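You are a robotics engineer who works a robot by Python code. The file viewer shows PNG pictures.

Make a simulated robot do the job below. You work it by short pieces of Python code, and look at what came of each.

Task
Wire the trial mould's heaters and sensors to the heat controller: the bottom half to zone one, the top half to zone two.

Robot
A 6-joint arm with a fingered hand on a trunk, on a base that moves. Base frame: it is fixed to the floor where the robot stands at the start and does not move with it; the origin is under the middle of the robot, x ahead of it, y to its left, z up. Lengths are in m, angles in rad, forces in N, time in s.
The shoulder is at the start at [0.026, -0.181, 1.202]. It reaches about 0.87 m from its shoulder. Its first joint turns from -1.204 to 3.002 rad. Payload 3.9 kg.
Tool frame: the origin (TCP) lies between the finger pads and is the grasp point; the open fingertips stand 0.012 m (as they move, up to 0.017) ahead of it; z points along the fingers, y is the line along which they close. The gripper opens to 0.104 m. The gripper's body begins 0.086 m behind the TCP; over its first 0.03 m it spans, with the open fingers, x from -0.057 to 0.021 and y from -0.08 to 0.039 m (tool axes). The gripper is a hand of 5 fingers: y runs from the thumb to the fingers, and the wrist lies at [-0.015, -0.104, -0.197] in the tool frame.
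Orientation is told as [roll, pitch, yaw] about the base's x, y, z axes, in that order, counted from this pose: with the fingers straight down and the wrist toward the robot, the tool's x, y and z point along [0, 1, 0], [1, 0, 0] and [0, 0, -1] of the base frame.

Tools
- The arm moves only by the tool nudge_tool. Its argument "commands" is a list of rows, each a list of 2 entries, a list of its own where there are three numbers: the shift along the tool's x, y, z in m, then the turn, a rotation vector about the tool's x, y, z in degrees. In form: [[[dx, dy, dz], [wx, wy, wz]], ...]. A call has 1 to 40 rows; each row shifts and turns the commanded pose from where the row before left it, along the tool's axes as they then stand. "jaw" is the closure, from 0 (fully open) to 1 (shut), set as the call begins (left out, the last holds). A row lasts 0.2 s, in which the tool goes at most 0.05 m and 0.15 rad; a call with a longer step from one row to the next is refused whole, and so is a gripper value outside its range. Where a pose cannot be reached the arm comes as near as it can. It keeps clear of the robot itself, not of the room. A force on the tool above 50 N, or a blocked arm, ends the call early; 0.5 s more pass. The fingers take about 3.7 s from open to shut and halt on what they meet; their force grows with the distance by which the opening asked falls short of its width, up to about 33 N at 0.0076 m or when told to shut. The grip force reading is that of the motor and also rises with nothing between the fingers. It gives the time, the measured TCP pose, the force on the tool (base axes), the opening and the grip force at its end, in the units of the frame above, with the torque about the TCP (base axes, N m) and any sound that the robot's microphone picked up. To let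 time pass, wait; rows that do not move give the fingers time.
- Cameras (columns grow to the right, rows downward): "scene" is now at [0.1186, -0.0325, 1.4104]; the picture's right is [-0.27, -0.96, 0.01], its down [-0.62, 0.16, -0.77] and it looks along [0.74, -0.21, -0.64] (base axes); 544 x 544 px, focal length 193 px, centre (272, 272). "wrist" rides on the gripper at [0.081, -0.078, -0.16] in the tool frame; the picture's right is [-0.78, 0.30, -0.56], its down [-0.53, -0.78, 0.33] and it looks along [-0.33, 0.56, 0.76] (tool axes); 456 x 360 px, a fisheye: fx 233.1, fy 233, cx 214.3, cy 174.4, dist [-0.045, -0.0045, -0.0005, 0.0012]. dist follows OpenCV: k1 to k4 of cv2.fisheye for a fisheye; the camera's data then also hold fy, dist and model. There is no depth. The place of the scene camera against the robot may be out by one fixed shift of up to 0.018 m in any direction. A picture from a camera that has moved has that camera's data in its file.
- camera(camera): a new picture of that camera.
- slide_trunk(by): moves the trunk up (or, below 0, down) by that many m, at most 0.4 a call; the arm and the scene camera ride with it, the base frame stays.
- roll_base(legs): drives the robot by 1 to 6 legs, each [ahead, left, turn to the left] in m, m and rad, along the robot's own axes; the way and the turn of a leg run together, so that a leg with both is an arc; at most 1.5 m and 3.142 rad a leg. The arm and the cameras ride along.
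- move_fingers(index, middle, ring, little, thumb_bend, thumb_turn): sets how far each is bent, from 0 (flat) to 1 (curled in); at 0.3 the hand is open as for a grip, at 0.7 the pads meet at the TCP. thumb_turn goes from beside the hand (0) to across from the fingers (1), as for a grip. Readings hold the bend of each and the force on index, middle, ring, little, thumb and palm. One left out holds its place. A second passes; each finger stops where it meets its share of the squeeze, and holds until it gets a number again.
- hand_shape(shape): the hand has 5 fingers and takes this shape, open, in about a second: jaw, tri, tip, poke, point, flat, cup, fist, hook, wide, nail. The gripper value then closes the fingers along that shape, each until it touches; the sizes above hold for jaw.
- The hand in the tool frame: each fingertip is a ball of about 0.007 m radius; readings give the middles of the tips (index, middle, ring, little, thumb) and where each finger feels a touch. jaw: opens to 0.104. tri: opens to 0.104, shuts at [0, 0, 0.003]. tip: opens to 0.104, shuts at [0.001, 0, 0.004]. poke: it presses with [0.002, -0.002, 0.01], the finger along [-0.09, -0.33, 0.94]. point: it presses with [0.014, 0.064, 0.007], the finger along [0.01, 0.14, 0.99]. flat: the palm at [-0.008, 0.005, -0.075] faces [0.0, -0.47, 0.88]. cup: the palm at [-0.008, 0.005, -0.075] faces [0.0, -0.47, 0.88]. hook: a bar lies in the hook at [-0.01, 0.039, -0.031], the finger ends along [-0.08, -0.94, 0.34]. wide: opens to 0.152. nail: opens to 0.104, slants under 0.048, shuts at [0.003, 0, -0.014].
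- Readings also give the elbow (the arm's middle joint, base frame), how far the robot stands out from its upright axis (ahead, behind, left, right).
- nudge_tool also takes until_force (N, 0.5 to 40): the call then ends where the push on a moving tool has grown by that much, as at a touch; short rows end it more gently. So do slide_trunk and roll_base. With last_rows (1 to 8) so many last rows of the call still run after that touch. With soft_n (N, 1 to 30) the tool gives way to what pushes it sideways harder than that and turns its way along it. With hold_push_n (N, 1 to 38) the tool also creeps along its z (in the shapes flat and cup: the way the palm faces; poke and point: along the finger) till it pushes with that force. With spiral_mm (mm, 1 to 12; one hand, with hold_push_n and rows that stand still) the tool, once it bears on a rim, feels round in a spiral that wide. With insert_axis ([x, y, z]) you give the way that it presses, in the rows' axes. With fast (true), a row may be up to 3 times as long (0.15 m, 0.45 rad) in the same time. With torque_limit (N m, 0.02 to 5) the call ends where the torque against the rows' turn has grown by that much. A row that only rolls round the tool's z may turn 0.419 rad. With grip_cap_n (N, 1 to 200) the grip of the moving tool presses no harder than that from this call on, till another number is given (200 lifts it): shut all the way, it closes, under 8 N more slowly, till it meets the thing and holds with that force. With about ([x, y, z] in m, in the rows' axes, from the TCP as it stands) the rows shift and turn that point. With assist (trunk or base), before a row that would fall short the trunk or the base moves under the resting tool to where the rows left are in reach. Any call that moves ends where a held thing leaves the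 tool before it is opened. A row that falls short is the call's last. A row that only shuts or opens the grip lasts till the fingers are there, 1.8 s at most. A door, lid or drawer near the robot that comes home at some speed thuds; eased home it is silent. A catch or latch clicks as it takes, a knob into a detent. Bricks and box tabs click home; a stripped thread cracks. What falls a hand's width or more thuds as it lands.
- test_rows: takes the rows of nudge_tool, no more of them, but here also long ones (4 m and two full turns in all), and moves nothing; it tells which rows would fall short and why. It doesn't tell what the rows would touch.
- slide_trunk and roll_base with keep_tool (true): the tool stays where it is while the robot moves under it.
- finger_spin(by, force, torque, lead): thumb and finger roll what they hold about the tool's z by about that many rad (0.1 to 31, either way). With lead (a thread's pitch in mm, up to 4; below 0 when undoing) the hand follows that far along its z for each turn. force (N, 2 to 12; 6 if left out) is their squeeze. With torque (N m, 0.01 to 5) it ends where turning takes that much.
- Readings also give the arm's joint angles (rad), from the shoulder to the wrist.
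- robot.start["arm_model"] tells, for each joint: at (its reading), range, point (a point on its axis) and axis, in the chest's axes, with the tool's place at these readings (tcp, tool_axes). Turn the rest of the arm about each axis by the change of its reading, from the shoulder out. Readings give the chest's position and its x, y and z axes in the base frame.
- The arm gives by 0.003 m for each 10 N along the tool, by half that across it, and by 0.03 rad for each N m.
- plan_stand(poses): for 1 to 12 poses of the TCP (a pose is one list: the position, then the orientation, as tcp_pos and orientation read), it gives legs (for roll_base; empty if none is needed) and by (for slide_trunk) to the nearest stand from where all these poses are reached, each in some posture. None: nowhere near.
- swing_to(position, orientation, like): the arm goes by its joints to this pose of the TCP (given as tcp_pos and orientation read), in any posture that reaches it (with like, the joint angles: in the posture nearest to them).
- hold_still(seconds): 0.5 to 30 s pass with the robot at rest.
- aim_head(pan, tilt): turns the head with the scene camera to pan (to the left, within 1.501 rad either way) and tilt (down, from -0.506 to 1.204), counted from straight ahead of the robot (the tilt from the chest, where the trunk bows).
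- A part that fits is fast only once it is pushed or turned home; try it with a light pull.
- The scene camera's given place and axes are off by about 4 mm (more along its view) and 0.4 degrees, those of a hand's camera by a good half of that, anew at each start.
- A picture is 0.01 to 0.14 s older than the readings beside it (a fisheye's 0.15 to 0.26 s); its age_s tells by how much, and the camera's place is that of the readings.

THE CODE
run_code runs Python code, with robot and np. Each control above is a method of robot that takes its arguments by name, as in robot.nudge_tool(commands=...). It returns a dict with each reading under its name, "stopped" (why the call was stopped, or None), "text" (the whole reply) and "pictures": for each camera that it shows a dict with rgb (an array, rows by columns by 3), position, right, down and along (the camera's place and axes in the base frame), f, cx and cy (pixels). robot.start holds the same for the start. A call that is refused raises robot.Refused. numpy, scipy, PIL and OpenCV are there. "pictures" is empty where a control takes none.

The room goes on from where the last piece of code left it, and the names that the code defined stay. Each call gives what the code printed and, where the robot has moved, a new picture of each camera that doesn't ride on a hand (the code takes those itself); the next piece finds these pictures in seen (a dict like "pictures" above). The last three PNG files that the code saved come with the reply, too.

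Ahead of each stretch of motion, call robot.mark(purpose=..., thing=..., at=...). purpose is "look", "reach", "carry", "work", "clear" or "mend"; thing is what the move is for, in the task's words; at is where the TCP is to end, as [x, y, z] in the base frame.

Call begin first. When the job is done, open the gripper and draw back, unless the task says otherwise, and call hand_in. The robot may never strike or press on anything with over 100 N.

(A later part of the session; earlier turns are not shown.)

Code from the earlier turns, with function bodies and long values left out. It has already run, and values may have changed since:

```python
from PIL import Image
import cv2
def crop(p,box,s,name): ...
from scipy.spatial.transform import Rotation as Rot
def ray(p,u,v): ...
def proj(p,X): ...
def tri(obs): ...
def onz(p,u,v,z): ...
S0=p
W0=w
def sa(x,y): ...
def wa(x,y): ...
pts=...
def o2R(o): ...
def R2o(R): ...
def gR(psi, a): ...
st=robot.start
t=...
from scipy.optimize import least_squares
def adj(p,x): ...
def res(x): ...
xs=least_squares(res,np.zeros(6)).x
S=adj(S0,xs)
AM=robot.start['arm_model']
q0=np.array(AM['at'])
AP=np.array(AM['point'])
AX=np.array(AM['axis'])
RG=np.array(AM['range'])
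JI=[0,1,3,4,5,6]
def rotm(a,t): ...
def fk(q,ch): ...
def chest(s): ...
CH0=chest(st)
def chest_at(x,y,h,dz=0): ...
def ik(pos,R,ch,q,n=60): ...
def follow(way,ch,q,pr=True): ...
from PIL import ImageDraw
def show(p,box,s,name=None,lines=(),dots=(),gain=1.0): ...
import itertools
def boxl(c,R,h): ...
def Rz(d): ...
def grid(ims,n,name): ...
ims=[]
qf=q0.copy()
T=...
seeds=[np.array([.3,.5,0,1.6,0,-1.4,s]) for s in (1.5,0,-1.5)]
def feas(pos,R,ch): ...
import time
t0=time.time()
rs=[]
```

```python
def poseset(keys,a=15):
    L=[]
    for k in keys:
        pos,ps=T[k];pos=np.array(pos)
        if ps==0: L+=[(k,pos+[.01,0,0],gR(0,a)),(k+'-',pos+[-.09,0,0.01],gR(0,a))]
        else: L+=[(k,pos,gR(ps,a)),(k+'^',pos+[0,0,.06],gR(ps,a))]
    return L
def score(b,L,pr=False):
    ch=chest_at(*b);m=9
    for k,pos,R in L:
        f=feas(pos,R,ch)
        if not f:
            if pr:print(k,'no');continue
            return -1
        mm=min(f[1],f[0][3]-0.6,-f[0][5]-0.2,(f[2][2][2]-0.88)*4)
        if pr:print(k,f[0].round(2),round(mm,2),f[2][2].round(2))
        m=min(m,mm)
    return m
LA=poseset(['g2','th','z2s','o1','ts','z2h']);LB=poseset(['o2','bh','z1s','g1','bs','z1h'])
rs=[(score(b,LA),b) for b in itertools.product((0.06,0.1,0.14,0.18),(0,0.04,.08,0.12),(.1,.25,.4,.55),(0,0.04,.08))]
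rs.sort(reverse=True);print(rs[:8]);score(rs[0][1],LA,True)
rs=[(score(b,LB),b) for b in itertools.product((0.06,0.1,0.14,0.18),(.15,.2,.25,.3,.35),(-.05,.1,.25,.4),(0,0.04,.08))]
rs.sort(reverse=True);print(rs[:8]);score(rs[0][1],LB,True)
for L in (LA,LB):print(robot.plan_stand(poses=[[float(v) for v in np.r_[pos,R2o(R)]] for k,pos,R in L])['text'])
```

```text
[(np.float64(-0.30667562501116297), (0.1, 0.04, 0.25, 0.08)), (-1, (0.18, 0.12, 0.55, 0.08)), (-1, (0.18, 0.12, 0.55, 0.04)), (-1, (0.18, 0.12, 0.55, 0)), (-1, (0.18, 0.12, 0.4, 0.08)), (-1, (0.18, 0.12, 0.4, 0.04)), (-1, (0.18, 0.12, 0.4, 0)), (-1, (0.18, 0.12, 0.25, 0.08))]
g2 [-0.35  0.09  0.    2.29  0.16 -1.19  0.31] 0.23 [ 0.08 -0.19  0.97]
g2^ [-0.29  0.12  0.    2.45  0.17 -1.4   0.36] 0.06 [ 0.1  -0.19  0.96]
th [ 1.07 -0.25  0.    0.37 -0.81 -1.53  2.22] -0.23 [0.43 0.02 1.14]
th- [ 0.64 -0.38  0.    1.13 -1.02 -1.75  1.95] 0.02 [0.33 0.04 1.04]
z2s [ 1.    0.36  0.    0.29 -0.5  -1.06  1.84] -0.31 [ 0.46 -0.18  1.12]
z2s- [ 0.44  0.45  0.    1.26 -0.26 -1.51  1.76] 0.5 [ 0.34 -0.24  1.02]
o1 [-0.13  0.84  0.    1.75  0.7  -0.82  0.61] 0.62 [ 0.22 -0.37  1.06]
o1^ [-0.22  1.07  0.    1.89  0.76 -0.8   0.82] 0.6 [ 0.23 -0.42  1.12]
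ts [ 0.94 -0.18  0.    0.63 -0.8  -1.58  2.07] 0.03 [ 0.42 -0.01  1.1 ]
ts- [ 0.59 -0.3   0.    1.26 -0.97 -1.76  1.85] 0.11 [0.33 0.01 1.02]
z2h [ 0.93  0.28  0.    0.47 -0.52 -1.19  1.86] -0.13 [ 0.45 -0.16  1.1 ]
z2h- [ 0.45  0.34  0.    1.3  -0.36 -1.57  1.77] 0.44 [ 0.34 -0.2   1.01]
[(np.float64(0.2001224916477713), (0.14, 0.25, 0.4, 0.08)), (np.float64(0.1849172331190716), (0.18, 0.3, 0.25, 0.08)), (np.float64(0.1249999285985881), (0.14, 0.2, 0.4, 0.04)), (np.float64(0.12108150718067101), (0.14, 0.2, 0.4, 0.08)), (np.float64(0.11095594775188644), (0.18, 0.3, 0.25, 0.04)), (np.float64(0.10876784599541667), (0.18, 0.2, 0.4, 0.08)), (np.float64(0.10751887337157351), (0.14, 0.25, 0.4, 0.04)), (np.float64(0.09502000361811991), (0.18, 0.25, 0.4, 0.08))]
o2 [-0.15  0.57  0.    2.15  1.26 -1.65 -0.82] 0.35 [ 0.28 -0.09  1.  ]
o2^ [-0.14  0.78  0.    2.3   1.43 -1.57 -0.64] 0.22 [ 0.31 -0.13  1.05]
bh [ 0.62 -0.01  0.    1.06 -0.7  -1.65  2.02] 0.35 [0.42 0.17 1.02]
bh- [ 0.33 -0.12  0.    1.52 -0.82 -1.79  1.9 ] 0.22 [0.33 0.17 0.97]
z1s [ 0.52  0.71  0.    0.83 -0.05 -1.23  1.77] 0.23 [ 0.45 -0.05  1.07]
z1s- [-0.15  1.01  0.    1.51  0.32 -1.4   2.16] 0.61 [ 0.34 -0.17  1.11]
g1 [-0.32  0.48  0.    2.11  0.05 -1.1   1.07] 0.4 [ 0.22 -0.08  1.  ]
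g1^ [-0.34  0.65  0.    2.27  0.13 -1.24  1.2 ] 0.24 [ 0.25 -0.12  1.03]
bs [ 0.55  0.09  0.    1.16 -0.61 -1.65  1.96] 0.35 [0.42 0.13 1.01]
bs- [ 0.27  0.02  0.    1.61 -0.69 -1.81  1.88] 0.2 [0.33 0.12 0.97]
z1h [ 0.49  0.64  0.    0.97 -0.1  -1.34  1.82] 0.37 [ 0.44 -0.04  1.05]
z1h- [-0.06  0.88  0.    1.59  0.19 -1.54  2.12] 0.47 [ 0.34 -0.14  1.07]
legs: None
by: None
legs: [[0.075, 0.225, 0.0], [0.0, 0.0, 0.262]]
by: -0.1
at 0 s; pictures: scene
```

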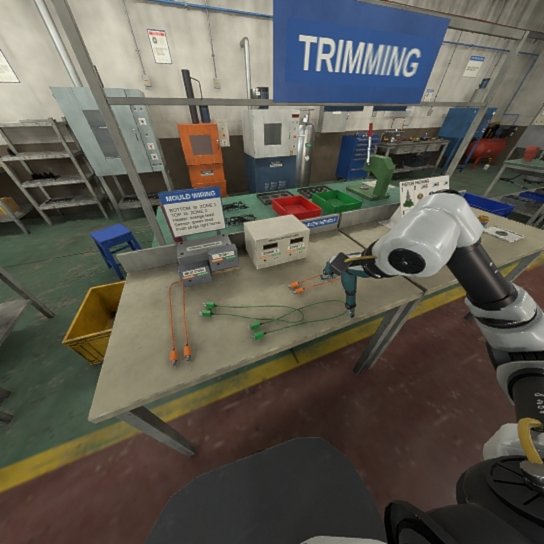

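```python
LA=poseset(['th','z2s','o1','ts','z2h'])
rs=[(round(score(b,LA),2),b) for b in itertools.product((0.12,0.15,0.18),(0.04,.08,0.12,.16),(.1,.25,.4),(0,0.04))]
rs.sort(reverse=True);print(rs[:10]);
bA=(0.17,0.11,0.25,0.0)
score(bA,poseset(['th','z2s','o1','ts','z2h','g2','g1']),True)
ch=chest_at(*bA)
qh=feas([.62,-.28,.96],gR(88,15),ch)[0];print(qh)
for s in np.linspace(0,1,9):print(fk(q0+(qh-q0)*s,ch)[0])
```

```text
[(-1, (0.18, 0.16, 0.4, 0.04)), (-1, (0.18, 0.16, 0.4, 0)), (-1, (0.18, 0.16, 0.25, 0.04)), (-1, (0.18, 0.16, 0.25, 0)), (-1, (0.18, 0.16, 0.1, 0.04)), (-1, (0.18, 0.16, 0.1, 0)), (-1, (0.18, 0.12, 0.4, 0.04)), (-1, (0.18, 0.12, 0.4, 0)), (-1, (0.18, 0.12, 0.25, 0.04)), (-1, (0.18, 0.12, 0.25, 0))]
th [ 0.74 -0.24  0.    1.26 -0.92 -1.86  1.74] 0.15 [0.44 0.07 0.97]
th- [ 0.49 -0.4   0.    1.68 -1.15 -1.9   1.55] 0.0 [0.36 0.1  0.94]
z2s [ 0.6   0.6   0.    1.14 -0.14 -1.51  1.63] 0.41 [ 0.45 -0.2   0.98]
z2s- [ 0.1   0.89  0.    1.72  0.2  -1.69  1.93] 0.31 [ 0.34 -0.3   1.  ]
o1 no
o1^ no
ts [ 0.7  -0.13  0.    1.36 -0.84 -1.87  1.67] 0.14 [0.44 0.04 0.96]
ts- [ 0.47 -0.26  0.    1.77 -1.03 -1.94  1.48] 0.06 [0.37 0.06 0.92]
z2h [ 0.59  0.5   0.    1.22 -0.22 -1.59  1.66] 0.35 [ 0.45 -0.17  0.97]
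z2h- [ 0.19  0.71  0.    1.76  0.02 -1.81  1.85] 0.2 [ 0.35 -0.25  0.96]
g2 no
g2^ no
g1 no
g1^ no
Traceback (most recent call last):
  File "code9", line 8, in <module>
    qh=feas([.62,-.28,.96],gR(88,15),ch)[0];print(qh)
       ~~~~~~~~~~~~~~~~~~~~~~~~~~~~~~~~~^^^
TypeError: 'NoneType' object is not subscriptable
at 0 s; pictures: none, as the robot has not moved
```

```python
LA=poseset(['o1','th','z2h'],15)
t0=time.time()
rs=[(round(float(score(b,LA)),2),b) for b in itertools.product((0.09,0.12,0.15,0.18,0.21),(-0.04,0,0.04,.08,0.12,.16,.2),(-.2,-.05,.1,.25,.4,.55),(-.04,0.02,0.08,0.13))]
rs.sort(reverse=True);print(rs[:14],time.time()-t0);
score(rs[0][1],poseset(['th','z2s','o1','ts','z2h','g2','g1']),True)
```

```text
[(0.03, (0.15, 0.08, 0.25, 0.13)), (0.0, (0.21, 0.2, 0.1, 0.13)), (-0.07, (0.15, 0.12, 0.25, 0.13)), (-0.08, (0.18, 0.16, 0.1, 0.13)), (-0.09, (0.12, 0, 0.4, 0.13)), (-0.17, (0.15, 0.16, 0.1, 0.08)), (-0.23, (0.12, 0.04, 0.25, 0.13)), (-0.32, (0.09, 0.04, 0.4, 0.13)), (-0.34, (0.12, 0.08, 0.25, 0.13)), (-0.37, (0.12, 0.16, 0.1, 0.02)), (-0.46, (0.18, 0.2, 0.1, 0.13)), (-0.55, (0.09, 0.04, 0.25, 0.08)), (-1.0, (0.21, 0.2, 0.55, 0.13)), (-1.0, (0.21, 0.2, 0.55, 0.08))] 18.099096059799194
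th [ 0.74 -0.24  0.    0.82 -0.87 -1.58  2.08] 0.17 [0.42 0.04 1.1 ]
th- [ 0.41 -0.37  0.    1.34 -1.05 -1.67  1.91] 0.03 [0.32 0.06 1.05]
z2s [ 0.73  0.42  0.    0.58 -0.36 -1.09  1.81] -0.02 [ 0.46 -0.17  1.11]
z2s- [ 0.22  0.54  0.    1.33 -0.15 -1.41  1.86] 0.6 [ 0.34 -0.24  1.06]
o1 [-0.34  0.9   0.    1.69  0.74 -0.57  0.61] 0.37 [ 0.23 -0.36  1.13]
o1^ [-0.58  1.24  0.    1.83  0.6  -0.41  1.1 ] 0.21 [ 0.26 -0.4   1.23]
ts [ 0.67 -0.15  0.    0.96 -0.81 -1.58  1.99] 0.25 [0.41 0.01 1.08]
ts- [ 0.37 -0.27  0.    1.45 -0.95 -1.69  1.83] 0.13 [0.32 0.03 1.04]
z2h [ 0.68  0.35  0.    0.71 -0.41 -1.19  1.85] 0.11 [ 0.45 -0.15  1.1 ]
z2h- [ 0.24  0.43  0.    1.38 -0.26 -1.48  1.86] 0.53 [ 0.34 -0.2   1.04]
g2 [-0.58  0.24  0.    2.23  0.21 -0.88  0.39] 0.29 [ 0.08 -0.21  1.06]
g2^ [-0.61  0.34  0.    2.41  0.2  -1.02  0.52] 0.1 [ 0.08 -0.24  1.07]
g1 [-0.02 -0.4   0.    1.73 -0.49 -0.96  0.56] 0.0 [0.19 0.04 1.03]
g1^ no
at 0 s; pictures: none, as the robot has not moved
```

```python
SC=[S0];WC=[W0];cur=st
def brief(r):
    global cur
    cur=r
    print('stop:',r['stopped'],'| t',r['t'],'pos',r['tcp_pos'],'ori',r['orientation'],'F',r['force'],'w',r['gripper_width'],'gf',r['grip_force'])
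def snap(scene=True):
    r=robot.camera(camera='wrist');w=r['pictures']['wrist'];w['state']={k:v for k,v in cur.items() if k!='pictures'};WC.append(w)
    if scene:
        s=robot.camera(camera='scene')['pictures']['scene'];s['state']=w['state'];SC.append(s)
    print('W',len(WC)-1,'S',len(SC)-1)
    return w
robot.mark(purpose='reach',thing='orange heater lead plug',at=[0.63,-0.285,0.96])
r=robot.slide_trunk(by=0.12);print(r['text']);cur=r
show(snap(),(0,0,456,360),2,'a.png')
```

```text
t: 2.2
tcp_pos: [0.3799, -0.2613, 1.1839]
orientation: [0.001, -0.004, 0.001]
force: [0.3, -0.8, 0.8]
ft_torque: [0.05, 0.02, 0.02]
gripper_width: 0.1039
grip_force: 0.0
shape: jaw
bend: [0.3, 0.3, 0.3, 0.3, 0.3, 0.97]
finger forces: [0.1, 0.1, 0.0, 0.1, 0.0, 0.1]
fingertips: [[0.0065, 0.0576, 0.0035], [-0.0105, 0.0588, 0.0038], [-0.0276, 0.059, 0.0004], [-0.0437, 0.0576, -0.0193], [-0.0005, -0.0592, 0.0015]]
joint angles: [0.56, 1.019, 0.0, 2.238, -2.075, 1.822, -2.567]
elbow: [0.1267, -0.4643, 1.1942]
trunk travel left (down, up): [-0.428, 0.029]
robot x, y, heading: [0.0017, 0.001, -0.001]
stands out: [0.455, 0.284, 0.284, 0.548]
chest position: [-0.0285, -0.0052, 1.3249]
chest axes: [[1.0, 0.0, -0.0032], [0.0, 1.0, 0.0035], [0.0032, -0.0035, 1.0]]
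head pan, tilt: [-0.272, 0.637]
W 1 S 1
at 2 s; pictures: scene, a.png
```

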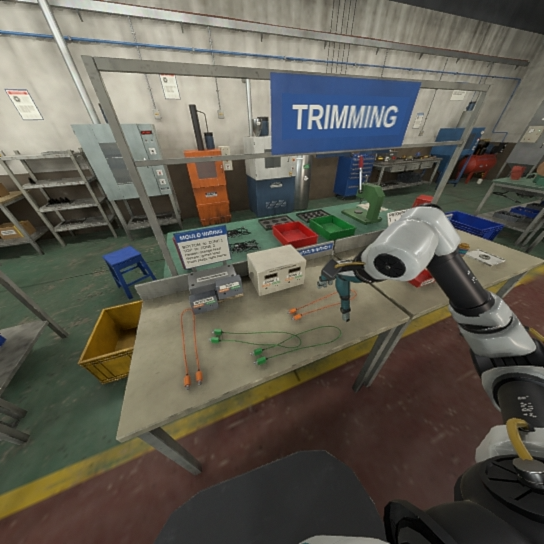

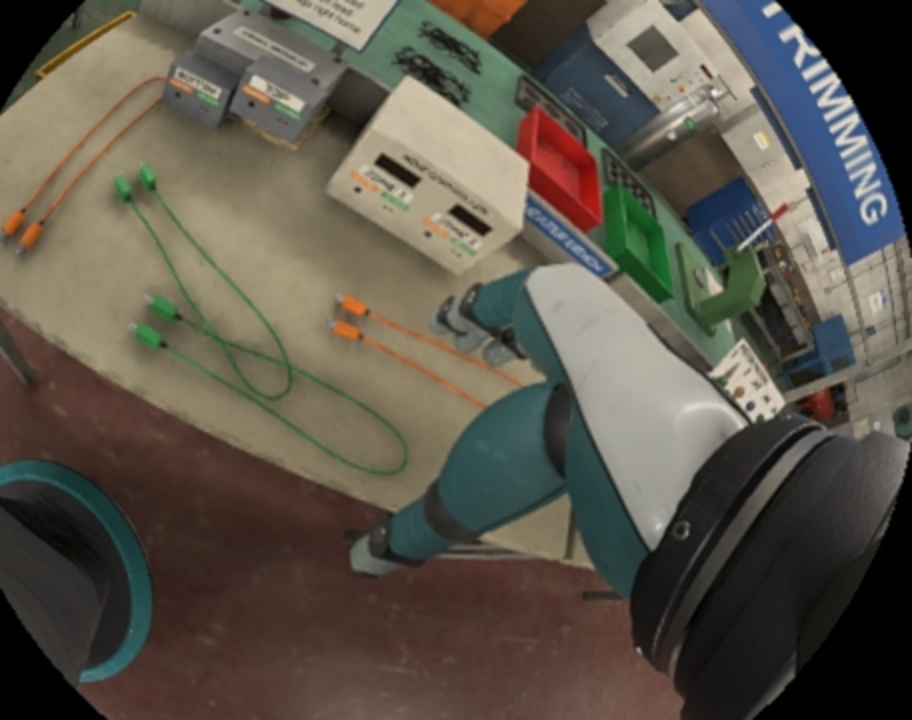

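```python
CHlow=CH0;CH0=chest(cur)
print(fk(np.array(cur['joint angles']),CH0)[0])
LA=poseset(['o1','th','z2h','g2'],18)
rs=[(round(float(score(b,LA)),2),b) for b in itertools.product((0.14,0.16,0.18,0.2),(0.02,0.05,.08,0.11,.14,.17),(.1,.17,.24,.31,.38),(0,))]
rs.sort(reverse=True);print(rs[:10]);
score(rs[0][1],poseset(['th','z2s','o1','ts','z2h','g2'],18),True)
```

```text
[ 0.3788 -0.2577  1.1861]
[(0.05, (0.14, 0.05, 0.31, 0)), (0.03, (0.18, 0.14, 0.17, 0)), (0.02, (0.16, 0.11, 0.24, 0)), (0.01, (0.16, 0.08, 0.24, 0)), (0.0, (0.2, 0.17, 0.1, 0)), (-0.04, (0.16, 0.11, 0.17, 0)), (-0.04, (0.14, 0.02, 0.31, 0)), (-0.05, (0.14, 0.08, 0.24, 0)), (-0.11, (0.14, 0.08, 0.31, 0)), (-0.15, (0.16, 0.14, 0.17, 0))]
th [ 0.76 -0.21  0.    0.7  -0.86 -1.55  2.2 ] 0.1 [0.42 0.02 1.11]
th- [ 0.42 -0.35  0.    1.26 -1.04 -1.68  2.01] 0.05 [0.32 0.03 1.05]
z2s [ 0.63  0.43  0.    0.65 -0.36 -1.12  1.89] 0.05 [ 0.44 -0.19  1.1 ]
z2s- [ 0.15  0.54  0.    1.36 -0.17 -1.42  1.95] 0.58 [ 0.33 -0.26  1.05]
o1 [-0.4   0.91  0.    1.71  0.72 -0.55  0.72] 0.35 [ 0.24 -0.39  1.13]
o1^ [-0.66  1.27  0.    1.83  0.53 -0.37  1.26] 0.17 [ 0.27 -0.43  1.23]
ts [ 0.67 -0.14  0.    0.87 -0.82 -1.56  2.09] 0.26 [ 0.41 -0.01  1.09]
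ts- [ 0.36 -0.26  0.    1.38 -0.96 -1.68  1.93] 0.14 [0.31 0.   1.04]
z2h [ 0.61  0.35  0.    0.74 -0.42 -1.2   1.93] 0.14 [ 0.43 -0.17  1.09]
z2h- [ 0.18  0.42  0.    1.4  -0.29 -1.49  1.94] 0.52 [ 0.33 -0.22  1.03]
g2 [-0.59  0.2   0.    2.22  0.2  -0.91  0.44] 0.29 [ 0.08 -0.23  1.04]
g2^ [-0.6   0.28  0.    2.4   0.2  -1.07  0.54] 0.11 [ 0.09 -0.25  1.05]
at 2 s; pictures: none, as the robot has not moved
```

```python
def leg_to(x,y,h):
    x0,y0,h0=cur['robot x, y, heading'];th=h-h0
    d=np.array([[np.cos(h0),np.sin(h0)],[-np.sin(h0),np.cos(h0)]])@[x-x0,y-y0]
    if abs(th)>1e-3:
        V=np.array([[np.sin(th),-(1-np.cos(th))],[1-np.cos(th),np.sin(th)]])/th;d=np.linalg.solve(V,d)
    return [float(d[0]),float(d[1]),float(th)]
r=robot.roll_base(legs=[leg_to(0.16,0.082,0.27)]);print(r['text']);cur=r
show(snap(),(0,0,456,360),2,'a.png')
```

```text
t: 4.4
tcp_pos: [0.5961, -0.065, 1.1846]
orientation: [-0.001, 0.003, 0.277]
force: [-0.6, 0.0, 1.5]
ft_torque: [0.01, 0.05, 0.01]
gripper_width: 0.1039
grip_force: 0.1
shape: jaw
bend: [0.3, 0.3, 0.3, 0.3, 0.3, 0.97]
finger forces: [0.0, 0.1, 0.0, 0.1, 0.1, 0.0]
fingertips: [[0.0065, 0.0576, 0.0035], [-0.0105, 0.0588, 0.0038], [-0.0276, 0.059, 0.0004], [-0.0437, 0.0576, -0.0193], [-0.0005, -0.0592, 0.0015]]
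joint angles: [0.574, 1.002, 0.0, 2.232, -2.082, 1.848, -2.578]
elbow: [0.4119, -0.327, 1.1914]
trunk travel left (down, up): [-0.427, 0.03]
robot x, y, heading: [0.158, 0.0793, 0.274]
stands out: [0.457, 0.303, 0.285, 0.544]
chest position: [0.1337, 0.0705, 1.3239]
chest axes: [[0.9623, 0.2719, -0.0045], [-0.2719, 0.9623, 0.003], [0.0052, -0.0016, 1.0]]
head pan, tilt: [-0.272, 0.637]
W 2 S 2
at 4 s; pictures: scene, a.png
```

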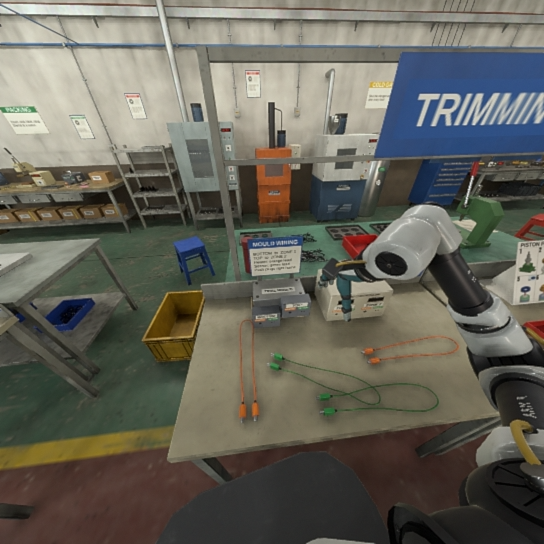

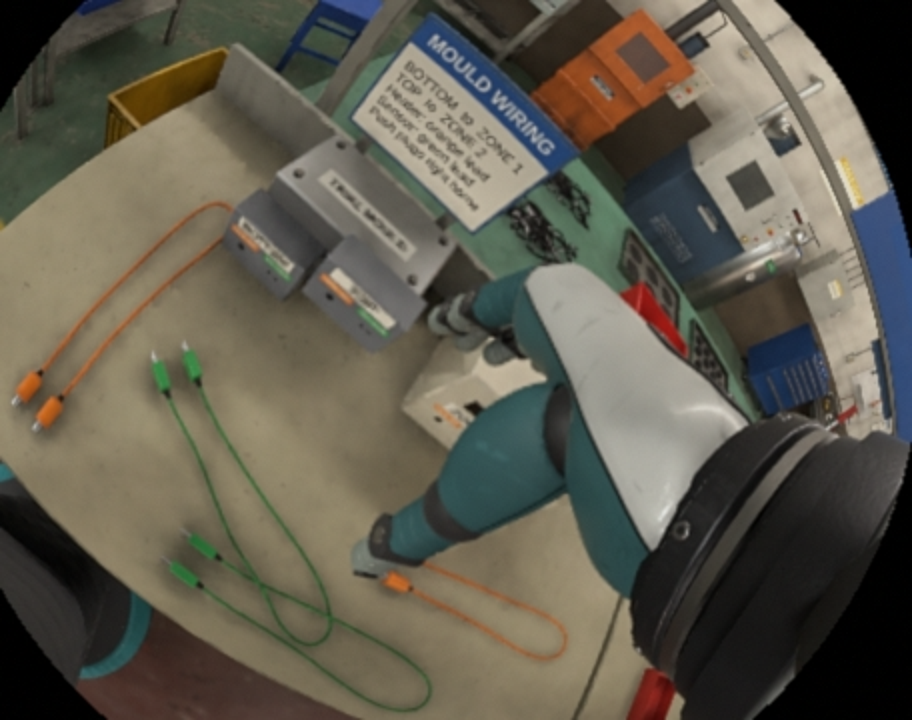

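```python
from scipy import ndimage as ndi
xw=np.zeros(6)
def cam(k):
    return adj(WC[k[1]],xw) if k[0]=='W' else adj(SC[k[1]],xs)
def cmask(p,col):
    im=np.asarray(p['rgb']).astype(float);R_,G_,B_=im[...,0],im[...,1],im[...,2]
    if col=='o':return (R_-G_)/(R_+G_+20)
    return (G_-R_)/(R_+G_+20)
def blob(p,uv,col,rad=7):
    m=cmask(p,col);u,v=uv;r_=rad+8;x0,y0=int(u)-r_,int(v)-r_
    if x0<0 or y0<0:
        m=np.pad(m,30);sub=m[y0+30:y0+30+2*r_,x0+30:x0+30+2*r_]
    else: sub=m[y0:y0+2*r_,x0:x0+2*r_]
    sub=cv2.resize(sub,None,fx=4,fy=4,interpolation=cv2.INTER_CUBIC)>(0.16 if col=='o' else 0.14)
    sub=cv2.morphologyEx(sub.astype(np.uint8),cv2.MORPH_OPEN,cv2.getStructuringElement(cv2.MORPH_ELLIPSE,(11,11)))
    lab,n=ndi.label(sub)
    if not n:return None
    cs=np.array(ndi.center_of_mass(sub,lab,range(1,n+1)))[:,::-1];cs=(cs+.5)/4-.5+[x0,y0]
    return cs[np.argmin(np.linalg.norm(cs-uv,axis=1))]
def dark(p,uv,rad=3,sig=0.8):
    g=np.asarray(p['rgb']).astype(float).mean(2);u,v=uv;r_=rad+6;x0,y0=int(round(u))-r_,int(round(v))-r_
    sub=cv2.resize(g[y0:y0+2*r_+1,x0:x0+2*r_+1],None,fx=8,fy=8,interpolation=cv2.INTER_CUBIC)
    s=ndi.gaussian_filter(sub,8*sig)-ndi.gaussian_filter(sub,16*sig)
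    yy,xx=np.mgrid[:s.shape[0],:s.shape[1]];U=(xx+.5)/8-.5+x0;V=(yy+.5)/8-.5+y0
    s[np.hypot(U-u,V-v)>rad]=1e3;i=np.unravel_index(s.argmin(),s.shape);return np.array([U[i],V[i]])
X={k:tri([(S,*sa(*a)),(W0,*wa(*b))])[0] for k,(a,b) in pts.items() if k[0] in 'og' or k.endswith('h')}
X['o2a']=onz(S,*sa(144,877),.835);X['z2h']=np.array([.826,-.315,.865])
OBS=[];ims=[]
for ck in [('S',0),('S',1),('S',2),('W',0),('W',1),('W',2)]:
    c=cam(ck)
    for k in X:
        uv=proj(c,X[k]);o=None
        if not((ck==('W',2) and k in('o1a','o1b','z2h')) or (ck==('W',0) and k=='o2a')):
            o=blob(c,uv,k[0]) if k[0] in 'og' else dark(c,uv)
        b=np.round(uv).astype(int);im=show(c,(b[0]-10,b[1]-10,b[0]+10,b[1]+10),5)
        if o is not None:
            OBS.append((ck,k,o));z=(o+.5-(b-10))*5;ImageDraw.Draw(im).ellipse([z[0]-1,z[1]-1,z[0]+1,z[1]+1],fill=(0,255,255))
        ims.append(im)
grid(ims,len(X),'a.png')
def BA(pr=True):
    global xs,xw
    ks=sorted({o[1] for o in OBS});cks=sorted({o[0] for o in OBS})
    def f(x):
        C={}
        for i,ck in enumerate(cks):
            C[ck]=adj(adj(WC[ck[1]],x[6:12]) if ck[0]=='W' else adj(SC[ck[1]],x[:6]),x[12+3*len(ks)+6*i:][:6])
        r=[(proj(C[ck],x[12+3*ks.index(k):][:3])-o)/0.35 for ck,k,o in OBS]
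        return np.r_[np.ravel(r),x[:3]/.012,x[3:6]/.007,x[6:9]/.0025,x[9:12]/.004,x[12+3*len(ks):]/np.tile([.0007]*3+[.002]*3,len(cks))]
    s=least_squares(f,np.r_[xs,xw,np.ravel([X[k] for k in ks]),np.zeros(6*len(cks))],loss='soft_l1',x_scale=.01,max_nfev=30)
    xs,xw=s.x[:6],s.x[6:12];sd=np.sqrt(np.diag(np.linalg.pinv(s.jac.T@s.jac)))
    for i,k in enumerate(ks):
        X[k]=s.x[12+3*i:][:3]
        if pr:print(k,X[k],sd[12+3*i:][:3])
    e=np.linalg.norm(s.fun[:2*len(OBS)].reshape(-1,2),axis=1)*.35
    print('xs',xs,'xw',xw,'rms',e.mean(),[(OBS[i][:2],round(e[i],1)) for i in np.where(e>0.9)[0]])
BA()
```

```text
bh [0.7925 0.1473 0.8491] [0.0047 0.0034 0.0047]
g1a [0.6493 0.073  0.8263] [0.0038 0.0031 0.0044]
g1b [0.6121 0.0872 0.8269] [0.0036 0.003  0.0042]
g2a [ 0.5101 -0.0737  0.8283] [0.0033 0.003  0.0039]
g2b [ 0.4705 -0.0779  0.8292] [0.0031 0.0029 0.0039]
o1a [ 0.6687 -0.2794  0.8261] [0.005  0.0038 0.0056]
o1b [ 0.6308 -0.2866  0.8264] [0.0047 0.0038 0.0057]
o2a [0.4764 0.1879 0.8244] [0.0032 0.0029 0.0044]
o2b [0.4799 0.1492 0.8249] [0.0031 0.0029 0.0041]
th [0.8049 0.0196 0.9013] [0.0046 0.0033 0.0042]
z1h [ 0.826 -0.189  0.861] [0.0048 0.0037 0.0043]
z2h [ 0.8394 -0.3199  0.861 ] [0.0063 0.0043 0.0054]
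xs [-0.0083  0.0136  0.0035  0.0005 -0.0048  0.0154] xw [ 0.0004  0.0003 -0.0003 -0.0012  0.0001 -0.0024] rms 0.24784340109032593 [((('S', 0), 'o1a'), np.float64(3.7)), ((('S', 0), 'o1b'), np.float64(3.8))]
at 4 s; pictures: a.png
```

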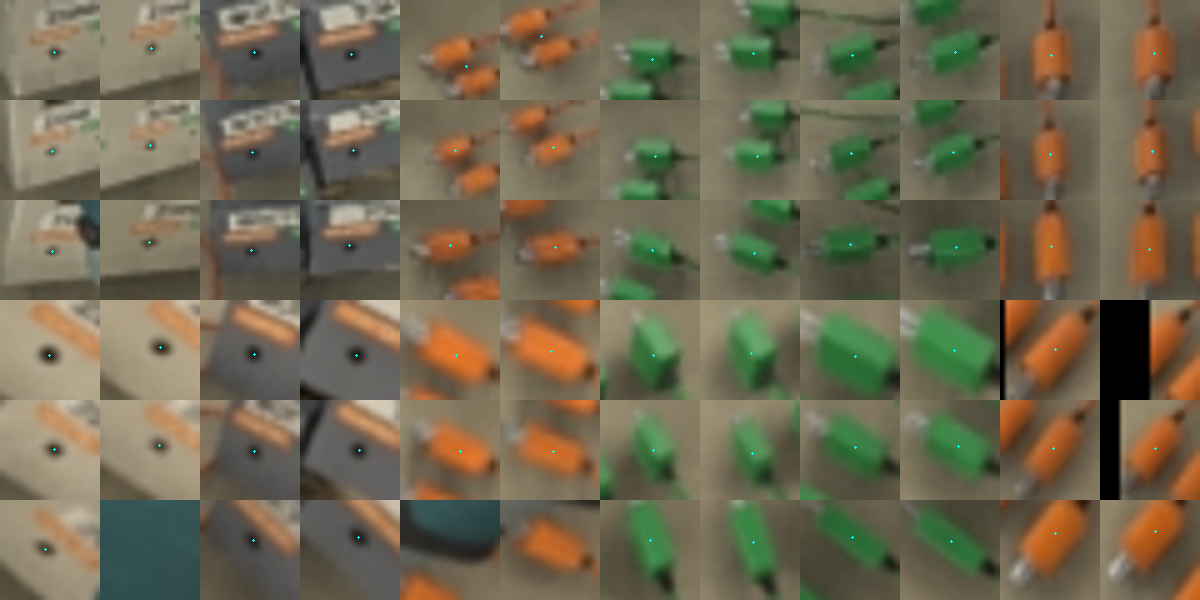

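```python
OBS=[o for o in OBS if not(o[0]==('S',0) and o[1][:2]=='o1')]
def FL(v):return [float(x) for x in v]
ch=chest(cur);hp=np.array([.668,-.285,.90]);hR=gR(100,15)
qh=feas(hp,hR,ch)[0];print(qh)
qc=np.array(cur['joint angles'])
path=np.array([fk(qc+(qh-qc)*s,ch)[0] for s in np.linspace(0,1,11)]);print(path)
r=robot.hand_shape(shape='tri');cur=r;print(r['bend'],r['fingertips'])
if path[:,2].min()>0.87 and not((path[:,0]>0.75)&(path[:,2]<1.06)).any():
    robot.mark(purpose='reach',thing='orange heater lead plug',at=FL(hp))
    r=robot.swing_to(position=FL(hp),orientation=FL(R2o(hR)),like=FL(qh));cur=r;print(r['text'])
show(snap(),(0,0,456,360),2,'a.png')
```

```text
[-0.4177  1.2423  0.      1.7027  1.316  -0.511   0.2352]
[[ 0.5945 -0.062   1.1861]
 [ 0.5502 -0.0001  1.1906]
 [ 0.5165  0.0418  1.2349]
 [ 0.5201  0.0536  1.3023]
 [ 0.5714  0.0316  1.3603]
 [ 0.6568 -0.0202  1.3759]
 [ 0.7451 -0.091   1.3317]
 [ 0.8019 -0.1656  1.2338]
 [ 0.8056 -0.2289  1.1082]
 [ 0.7552 -0.27    0.988 ]
 [ 0.668  -0.285   0.9   ]]
[0.31, 0.3, 0.92, 0.92, 0.3, 0.97] [[0.0094, 0.0576, 0.0028], [-0.0084, 0.0594, 0.0037], [-0.0249, -0.008, -0.0505], [-0.0364, -0.0095, -0.0559], [-0.0005, -0.0592, 0.0015]]
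W 3 S 3
at 5 s; pictures: scene, a.png
```

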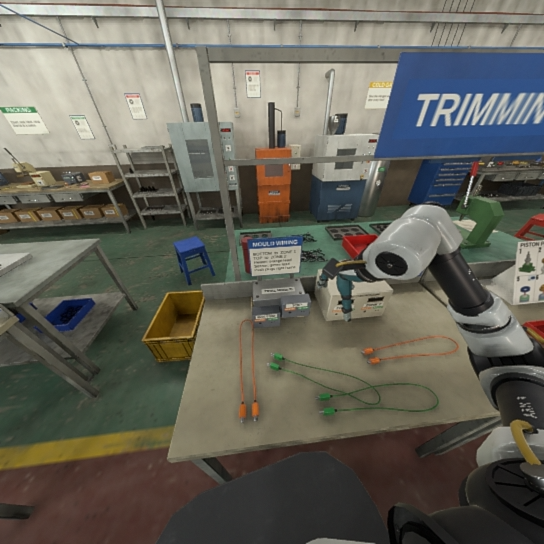

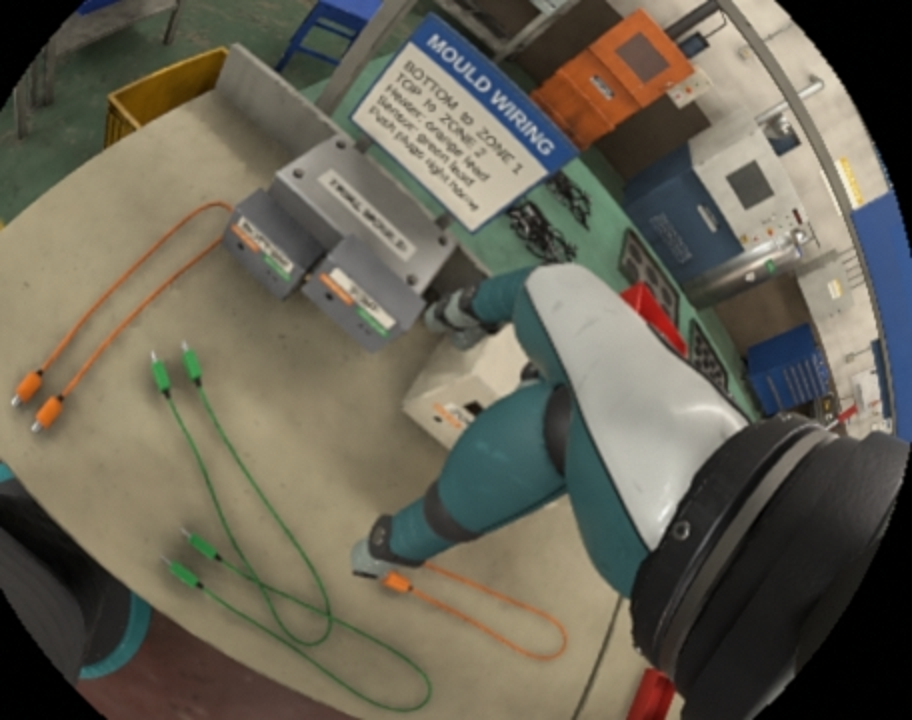

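```python
for hp,ps in [((.62,-.27,.92),100),((.61,-.24,.93),95),((.62,-.24,.95),90),((.60,-.22,.95),85)]:
    f=feas(np.array(hp),gR(ps,15),ch)
    if f:
        path=np.array([fk(qc+(f[0]-qc)*s,ch)[0] for s in np.linspace(0,1,11)]);print(hp,f[0],path[5:].round(2).tolist())
```

```text
at 5 s; pictures: none, as the robot has not moved
```

```python
for ps in (100,80,60,40):
  for hp in [(.64,-.28,.9),(.668,-.285,.93),(.66,-.22,.93),(.62,-.2,.93),(.62,-.12,.96)]:
    f=feas(np.array(hp),gR(ps,15),ch)
    if f:
        path=np.array([fk(qc+(f[0]-qc)*s,ch)[0] for s in np.linspace(0,1,21)]);print(ps,hp,f[0].round(2),path[path[:,2]<1.07][:,0].max().round(2),path.max(0).round(2))
    else: print(ps,hp,'no')
print(ik(np.array([.668,-.285,.83]),gR(100,15),ch,qc)[:2])
```

```text
100 (0.64, -0.28, 0.9) no
100 (0.668, -0.285, 0.93) no
100 (0.66, -0.22, 0.93) [-0.47  1.26  0.    1.92  0.97 -0.54  0.64] 0.73 [0.77 0.06 1.36]
100 (0.62, -0.2, 0.93) no
100 (0.62, -0.12, 0.96) [-0.35  0.96  0.    2.22  0.66 -0.96  0.78] 0.7 [0.73 0.09 1.41]
80 (0.64, -0.28, 0.9) no
80 (0.668, -0.285, 0.93) no
80 (0.66, -0.22, 0.93) [-0.46  1.11  0.    1.99  0.51 -0.75  1.18] 0.72 [0.75 0.08 1.34]
80 (0.62, -0.2, 0.93) no
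80 (0.62, -0.12, 0.96) [-0.27  0.65  0.    2.27  0.3  -1.26  0.96] 0.7 [0.73 0.11 1.43]
60 (0.64, -0.28, 0.9) [-0.63  1.15  0.    1.92  0.21 -0.75  1.72] 0.72 [0.73 0.07 1.28]
60 (0.668, -0.285, 0.93) [-0.62  1.29  0.    1.91  0.31 -0.74  1.76] 0.73 [0.74 0.06 1.29]
60 (0.66, -0.22, 0.93) [-0.32  0.84  0.    2.03  0.25 -1.11  1.36] 0.73 [0.76 0.09 1.38]
60 (0.62, -0.2, 0.93) [-0.45  0.85  0.    2.16  0.16 -1.14  1.46] 0.69 [0.73 0.1  1.36]
60 (0.62, -0.12, 0.96) [-0.16  0.32  0.    2.25 -0.06 -1.49  1.02] 0.69 [0.73 0.12 1.45]
40 (0.64, -0.28, 0.9) [-0.4   0.85  0.    1.96  0.11 -1.17  1.71] 0.74 [0.76 0.09 1.35]
40 (0.668, -0.285, 0.93) [-0.31  0.91  0.    1.95  0.2  -1.22  1.67] 0.74 [0.78 0.08 1.37]
40 (0.66, -0.22, 0.93) [-0.16  0.58  0.    2.01 -0.01 -1.42  1.46] 0.73 [0.77 0.1  1.42]
40 (0.62, -0.2, 0.93) [-0.26  0.52  0.    2.14 -0.09 -1.46  1.47] 0.7 [0.74 0.11 1.41]
40 (0.62, -0.12, 0.96) [-0.06  0.08  0.    2.16 -0.41 -1.6   1.14] 0.69 [0.73 0.12 1.46]
(array([-0.0941,  0.9137,  0.    ,  0.9997, -1.4086,  0.7163, -3.002 ]), np.float64(0.2632243086218837))
at 5 s; pictures: none, as the robot has not moved
```

```python
hp=np.array([.66,-.225,.925]);hR=gR(92,15);qh=feas(hp,hR,ch)[0]
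out=follow([('a',np.array([.668,-.28,.86]),gR(102,15)),('b',np.array([.668,-.283,.828]),gR(102,15)),('c',np.array([.668,-.283,.86]),gR(102,15)),('d',np.array([.76,-.33,.862]),gR(6,15)),('e',np.array([.825,-.32,.862]),gR(6,15)),('o1b',np.array([.63,-.287,.86]),gR(100,15)),('o1b',np.array([.63,-.287,.828]),gR(100,15))],ch,qh)
robot.mark(purpose='reach',thing='orange heater lead plug',at=FL(hp))
r=robot.swing_to(position=FL(hp),orientation=FL(R2o(hR)),like=FL(qh));cur=r;print(r['text'])
show(snap(),(0,0,456,360),2,'a.png')
```

```text
a [-0.26  1.03  0.    1.59  1.28 -0.66  0.02] err 0.000 0.000 elbow [ 0.28 -0.37  1.15]
b [-0.19  0.92  0.    1.49  1.27 -0.7  -0.1 ] err 0.000 0.000 elbow [ 0.28 -0.35  1.12]
c [-0.26  1.04  0.    1.58  1.3  -0.66  0.01] err 0.000 0.000 elbow [ 0.28 -0.37  1.15]
d [ 0.32  0.47  0.    1.16 -0.23 -1.31  1.76] err 0.000 0.000 elbow [ 0.38 -0.2   1.05]
e [ 0.64  0.39  0.    0.69 -0.36 -1.13  1.75] err 0.000 0.000 elbow [ 0.45 -0.16  1.1 ]
o1b [-0.55  1.2   0.    1.72  1.25 -0.39  0.25] err 0.000 0.000 elbow [ 0.27 -0.4   1.21]
o1b [-0.42  1.03  0.    1.62  1.25 -0.51  0.07] err 0.000 0.000 elbow [ 0.26 -0.37  1.16]
t: 11.2
tcp_pos: [0.6603, -0.2255, 0.9255]
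orientation: [0.264, -0.001, 0.036]
force: [0.2, -0.2, 0.5]
ft_torque: [-0.02, 0.01, -0.01]
gripper_width: 0.1021
grip_force: 0.0
shape: tri
bend: [0.31, 0.3, 0.95, 0.96, 0.3, 0.97]
finger forces: [0.0, 0.1, 0.1, 0.1, 0.0, 0.0]
fingertips: [[0.0094, 0.0576, 0.0028], [-0.0084, 0.0594, 0.0037], [-0.0245, -0.0066, -0.0542], [-0.0361, -0.0078, -0.062], [0.0001, -0.0597, 0.002]]
joint angles: [-0.48, 1.203, 0.0, 1.943, 0.745, -0.599, 0.888]
elbow: [0.271, -0.3945, 1.2031]
trunk travel left (down, up): [-0.427, 0.03]
robot x, y, heading: [0.1579, 0.0792, 0.274]
stands out: [0.47, 0.303, 0.285, 0.569]
chest position: [0.1319, 0.0689, 1.3248]
chest axes: [[0.9624, 0.2717, -0.0028], [-0.2717, 0.9624, 0.004], [0.0038, -0.0031, 1.0]]
head pan, tilt: [-0.272, 0.637]
W 4 S 4
at 11 s; pictures: scene, a.png
```

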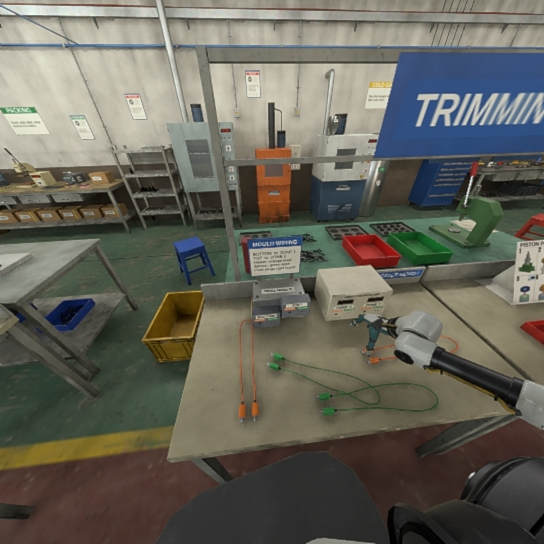

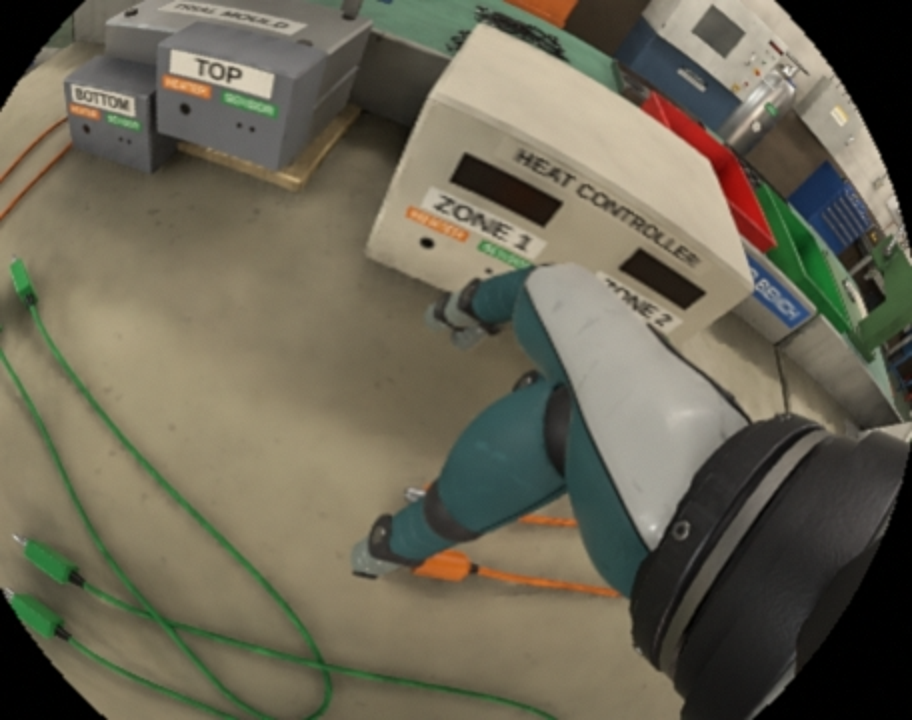

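```python
def pose(): return np.array(cur['tcp_pos']),o2R(cur['orientation'])
def rows_to(way,step=0.03,rstep=0.12,start=None):
    t,R=start or pose();rows=[]
    for wp in way:
        p1,R1=np.array(wp[0]),wp[1];stp=wp[2] if len(wp)>2 else step
        rv=Rot.from_matrix(R.T@R1).as_rotvec();n=max(1,int(np.ceil(max(np.linalg.norm(rv)/rstep,np.linalg.norm(p1-t)/stp))))
        d=(p1-t)/n
        for k in range(n):
            rows.append([FL(R.T@d),FL(np.degrees(rv/n))]);R=R@Rot.from_rotvec(rv/n).as_matrix()
        t=p1
    return rows
def go(way,step=0.03,test=True,extra=0,**kw):
    rows=rows_to(way,step)+[[[0,0,0],[0,0,0]]]*extra
    if test:
        tr=robot.test_rows(commands=rows)['text']
        if 'short' in tr and 'no row' not in tr.lower(): print('TEST:',tr); raise Exception('rows fall short')
    r=robot.nudge_tool(commands=rows,**kw);brief(r);return r
way=[(np.array([.668,-.281,.868]),gR(102,15),0.008)]
print(robot.test_rows(commands=rows_to(way))['text'])
robot.mark(purpose='reach',thing='orange heater lead plug',at=[.668,-.283,.828])
r=go(way,test=False,jaw=0.66);print(r['text'])
w=snap();show(w,(0,0,456,360),2,'a.png');show(w,(150,170,280,290),8,'b.png');show(WC[4],(20,20,170,100),8,'c.png')
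```

```text
every row is in reach
fingertips at the last pose, as now bent (base frame): [[0.722, -0.26, 0.867], [0.727, -0.276, 0.862], [0.669, -0.32, 0.915], [0.67, -0.332, 0.918], [0.609, -0.293, 0.866]]
stop: None | t 13.7 pos [0.6691, -0.2806, 0.8659] ori [0.267, 0.0, 0.207] F [-1.2, 0.2, 0.2] w 0.0352 gf 0.0
t: 13.7
tcp_pos: [0.6691, -0.2806, 0.8659]
orientation: [0.267, 0.0, 0.207]
force: [-1.2, 0.2, 0.2]
ft_torque: [0.0, -0.01, 0.02]
gripper_width: 0.0352
grip_force: 0.0
shape: tri
bend: [0.56, 0.57, 0.95, 0.96, 0.56, 1.0]
finger forces: [0.0, 0.1, 0.1, 0.0, 0.0, 0.0]
fingertips: [[0.0092, 0.0255, 0.004], [-0.0086, 0.024, 0.0039], [-0.0245, -0.0066, -0.0542], [-0.0361, -0.0078, -0.062], [0.0008, -0.026, 0.004]]
joint angles: [-0.281, 1.059, 0.0, 1.627, 1.269, -0.648, 0.075]
elbow: [0.2808, -0.3759, 1.163]
joints allow a turn about the tool's z of: [2.269, -1.222]
trunk travel left (down, up): [-0.427, 0.03]
robot x, y, heading: [0.1579, 0.0792, 0.274]
stands out: [0.453, 0.303, 0.285, 0.59]
chest position: [0.1321, 0.0686, 1.3248]
chest axes: [[0.9624, 0.2717, -0.0029], [-0.2717, 0.9624, 0.0043], [0.0039, -0.0033, 1.0]]
head pan, tilt: [-0.272, 0.637]
W 5 S 5
at 14 s; pictures: scene, a.png, b.png, c.png
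```

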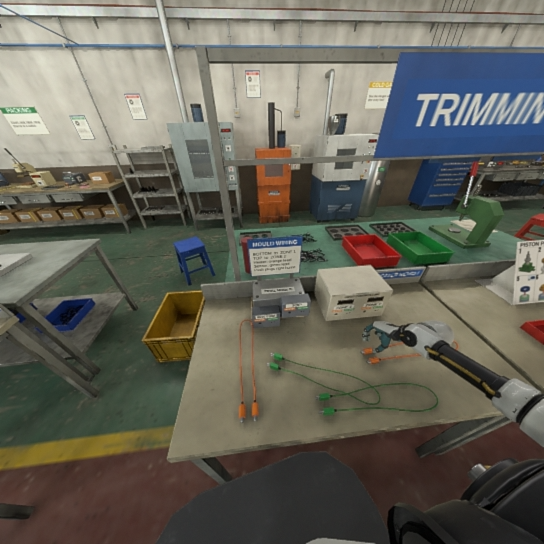

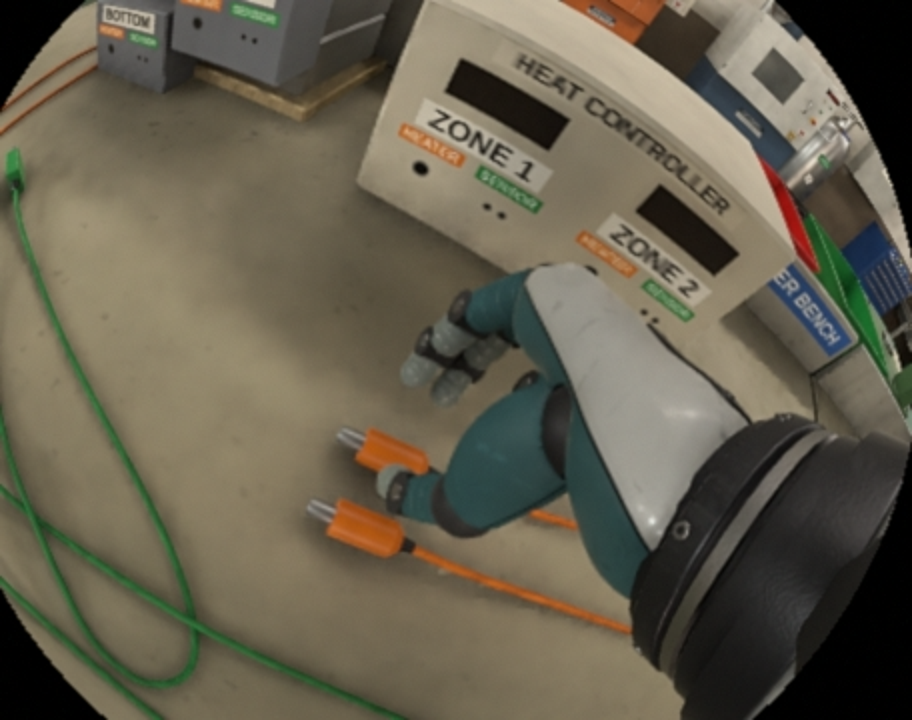

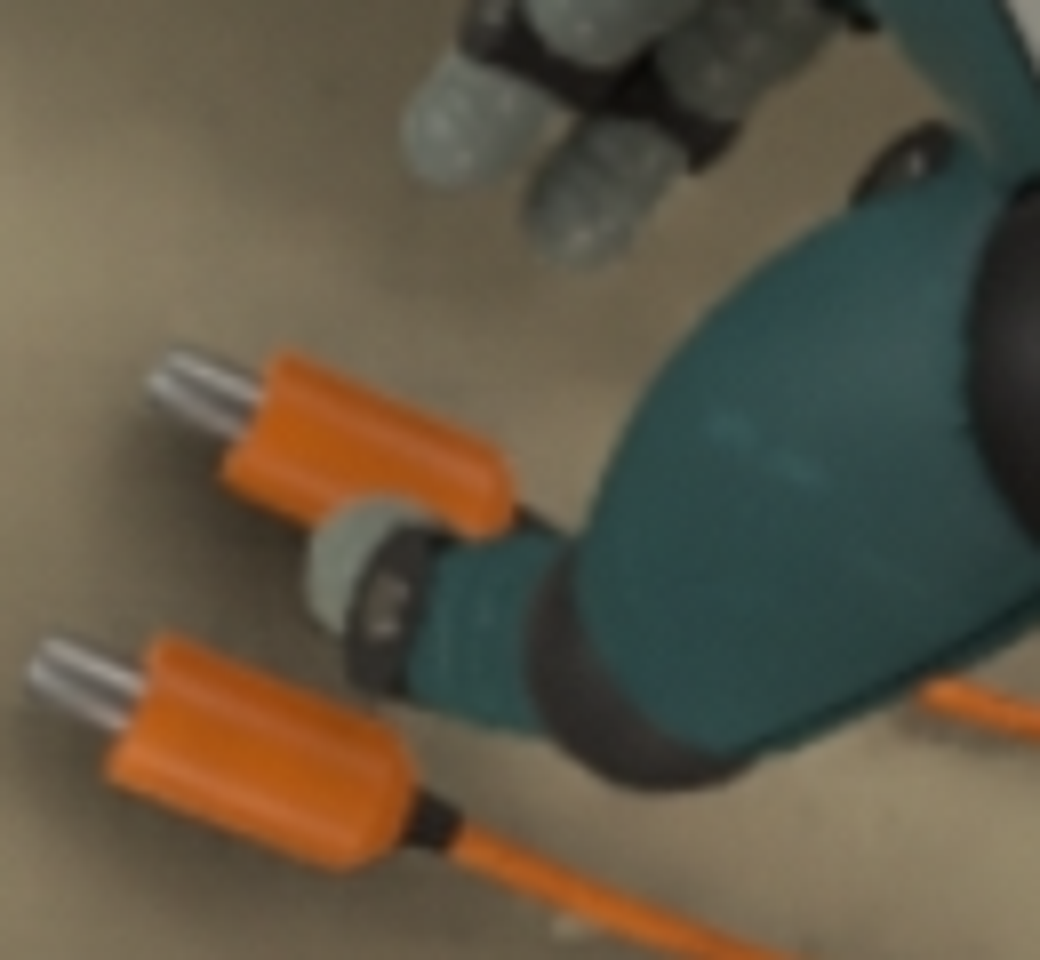

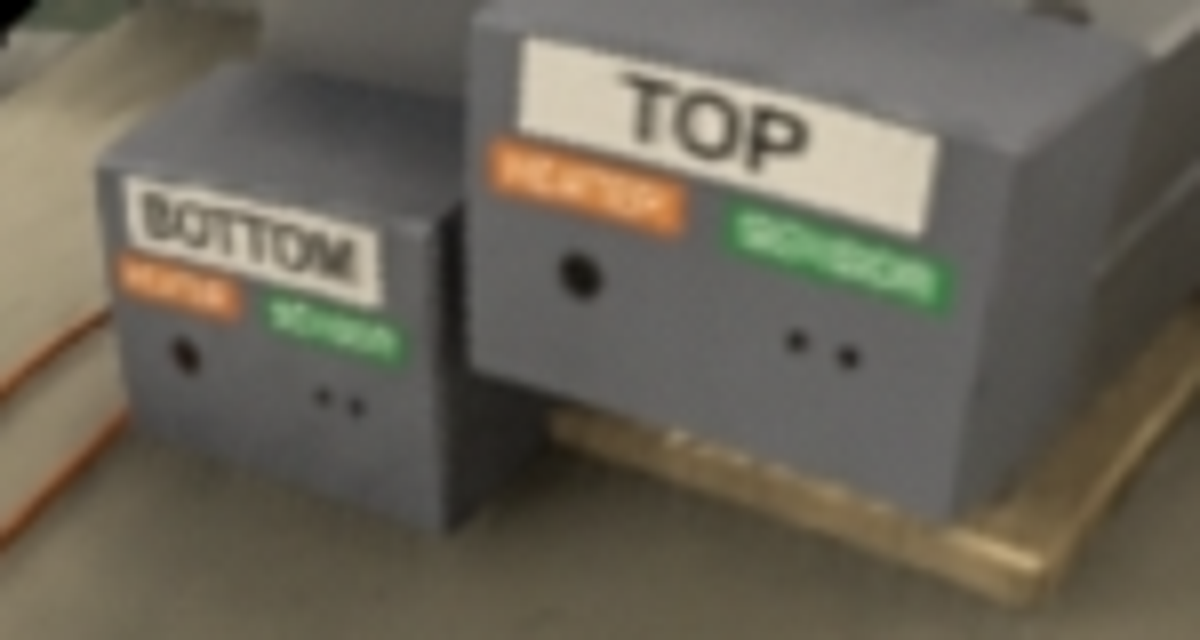

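```python
def onplane(p,uv,P0,n):
    o,d=ray(p,*uv);return o+d*((P0-o)@n)/(d@n)
def hd(ps):return np.array([np.cos(np.radians(ps)),np.sin(np.radians(ps)),0])
init={('W',4):{'bh':(86,129),'th':(185,109),'z1h':(427,243),'bsL':(120.5,139),'bsR':(129,142),'tsL':(239,125),'tsR':(252,129)},
('W',5):{'bh':(111,48),'th':(198,24),'z1h':(420,169),'bsL':(141,57),'bsR':(148,59),'tsL':(244,37),'tsR':(255,41),'z1sL':(487,207),'z1sR':(501,215),'z2sL':(644,312),'z2sR':(655,319)}}
for ck,d in init.items():
    for k,uv in d.items():
        o=dark(cam(ck),wa(*uv),1.5,1.5 if k[-1]=='h' else .7);OBS.append((ck,k,o))
        if k not in X:X[k]=onplane(cam(ck),o,X[k[:-2]+'h'],hd(6))
for ck in [('W',0),('W',1)]:
    for k in ['z1sL','z1sR','z2sL','z2sR','tsL','tsR']:
        OBS.append((ck,k,dark(cam(ck),proj(cam(ck),X[k]),1.5,.6)))
BA()
c=cam(('W',5));t,R=pose()
tp=[t+R@np.array(f) for f in cur['fingertips']]
def bz(x,y):return (150+x/8-.5,170+y/8-.5)
for nm,uv in dict(tipa=(160,372),fa=(250,415),ba=(505,505),tipb=(40,662),fb=(135,705),bb=(405,815)).items():print(nm,onz(c,*bz(*uv),.826))
show(c,(150,170,280,290),8,'b.png',dots=tp+[X['o1a'],X['o1b']]);show(c,(190,50,290,125),10,'a.png')
```

```text
Traceback (most recent call last):
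  File "code20", line 9, in <module>
    o=dark(cam(ck),wa(*uv),1.5,1.5 if k[-1]=='h' else .7);OBS.append((ck,k,o))
  File "code14", line 23, in dark
    sub=cv2.resize(g[y0:y0+2*r_+1,x0:x0+2*r_+1],None,fx=8,fy=8,interpolation=cv2.INTER_CUBIC)
                   ~^^^^^^^^^^^^^^^^^^^^^^^^^^^
TypeError: slice indices must be integers or None or have an __index__ method
at 14 s; pictures: none, as the robot has not moved
```

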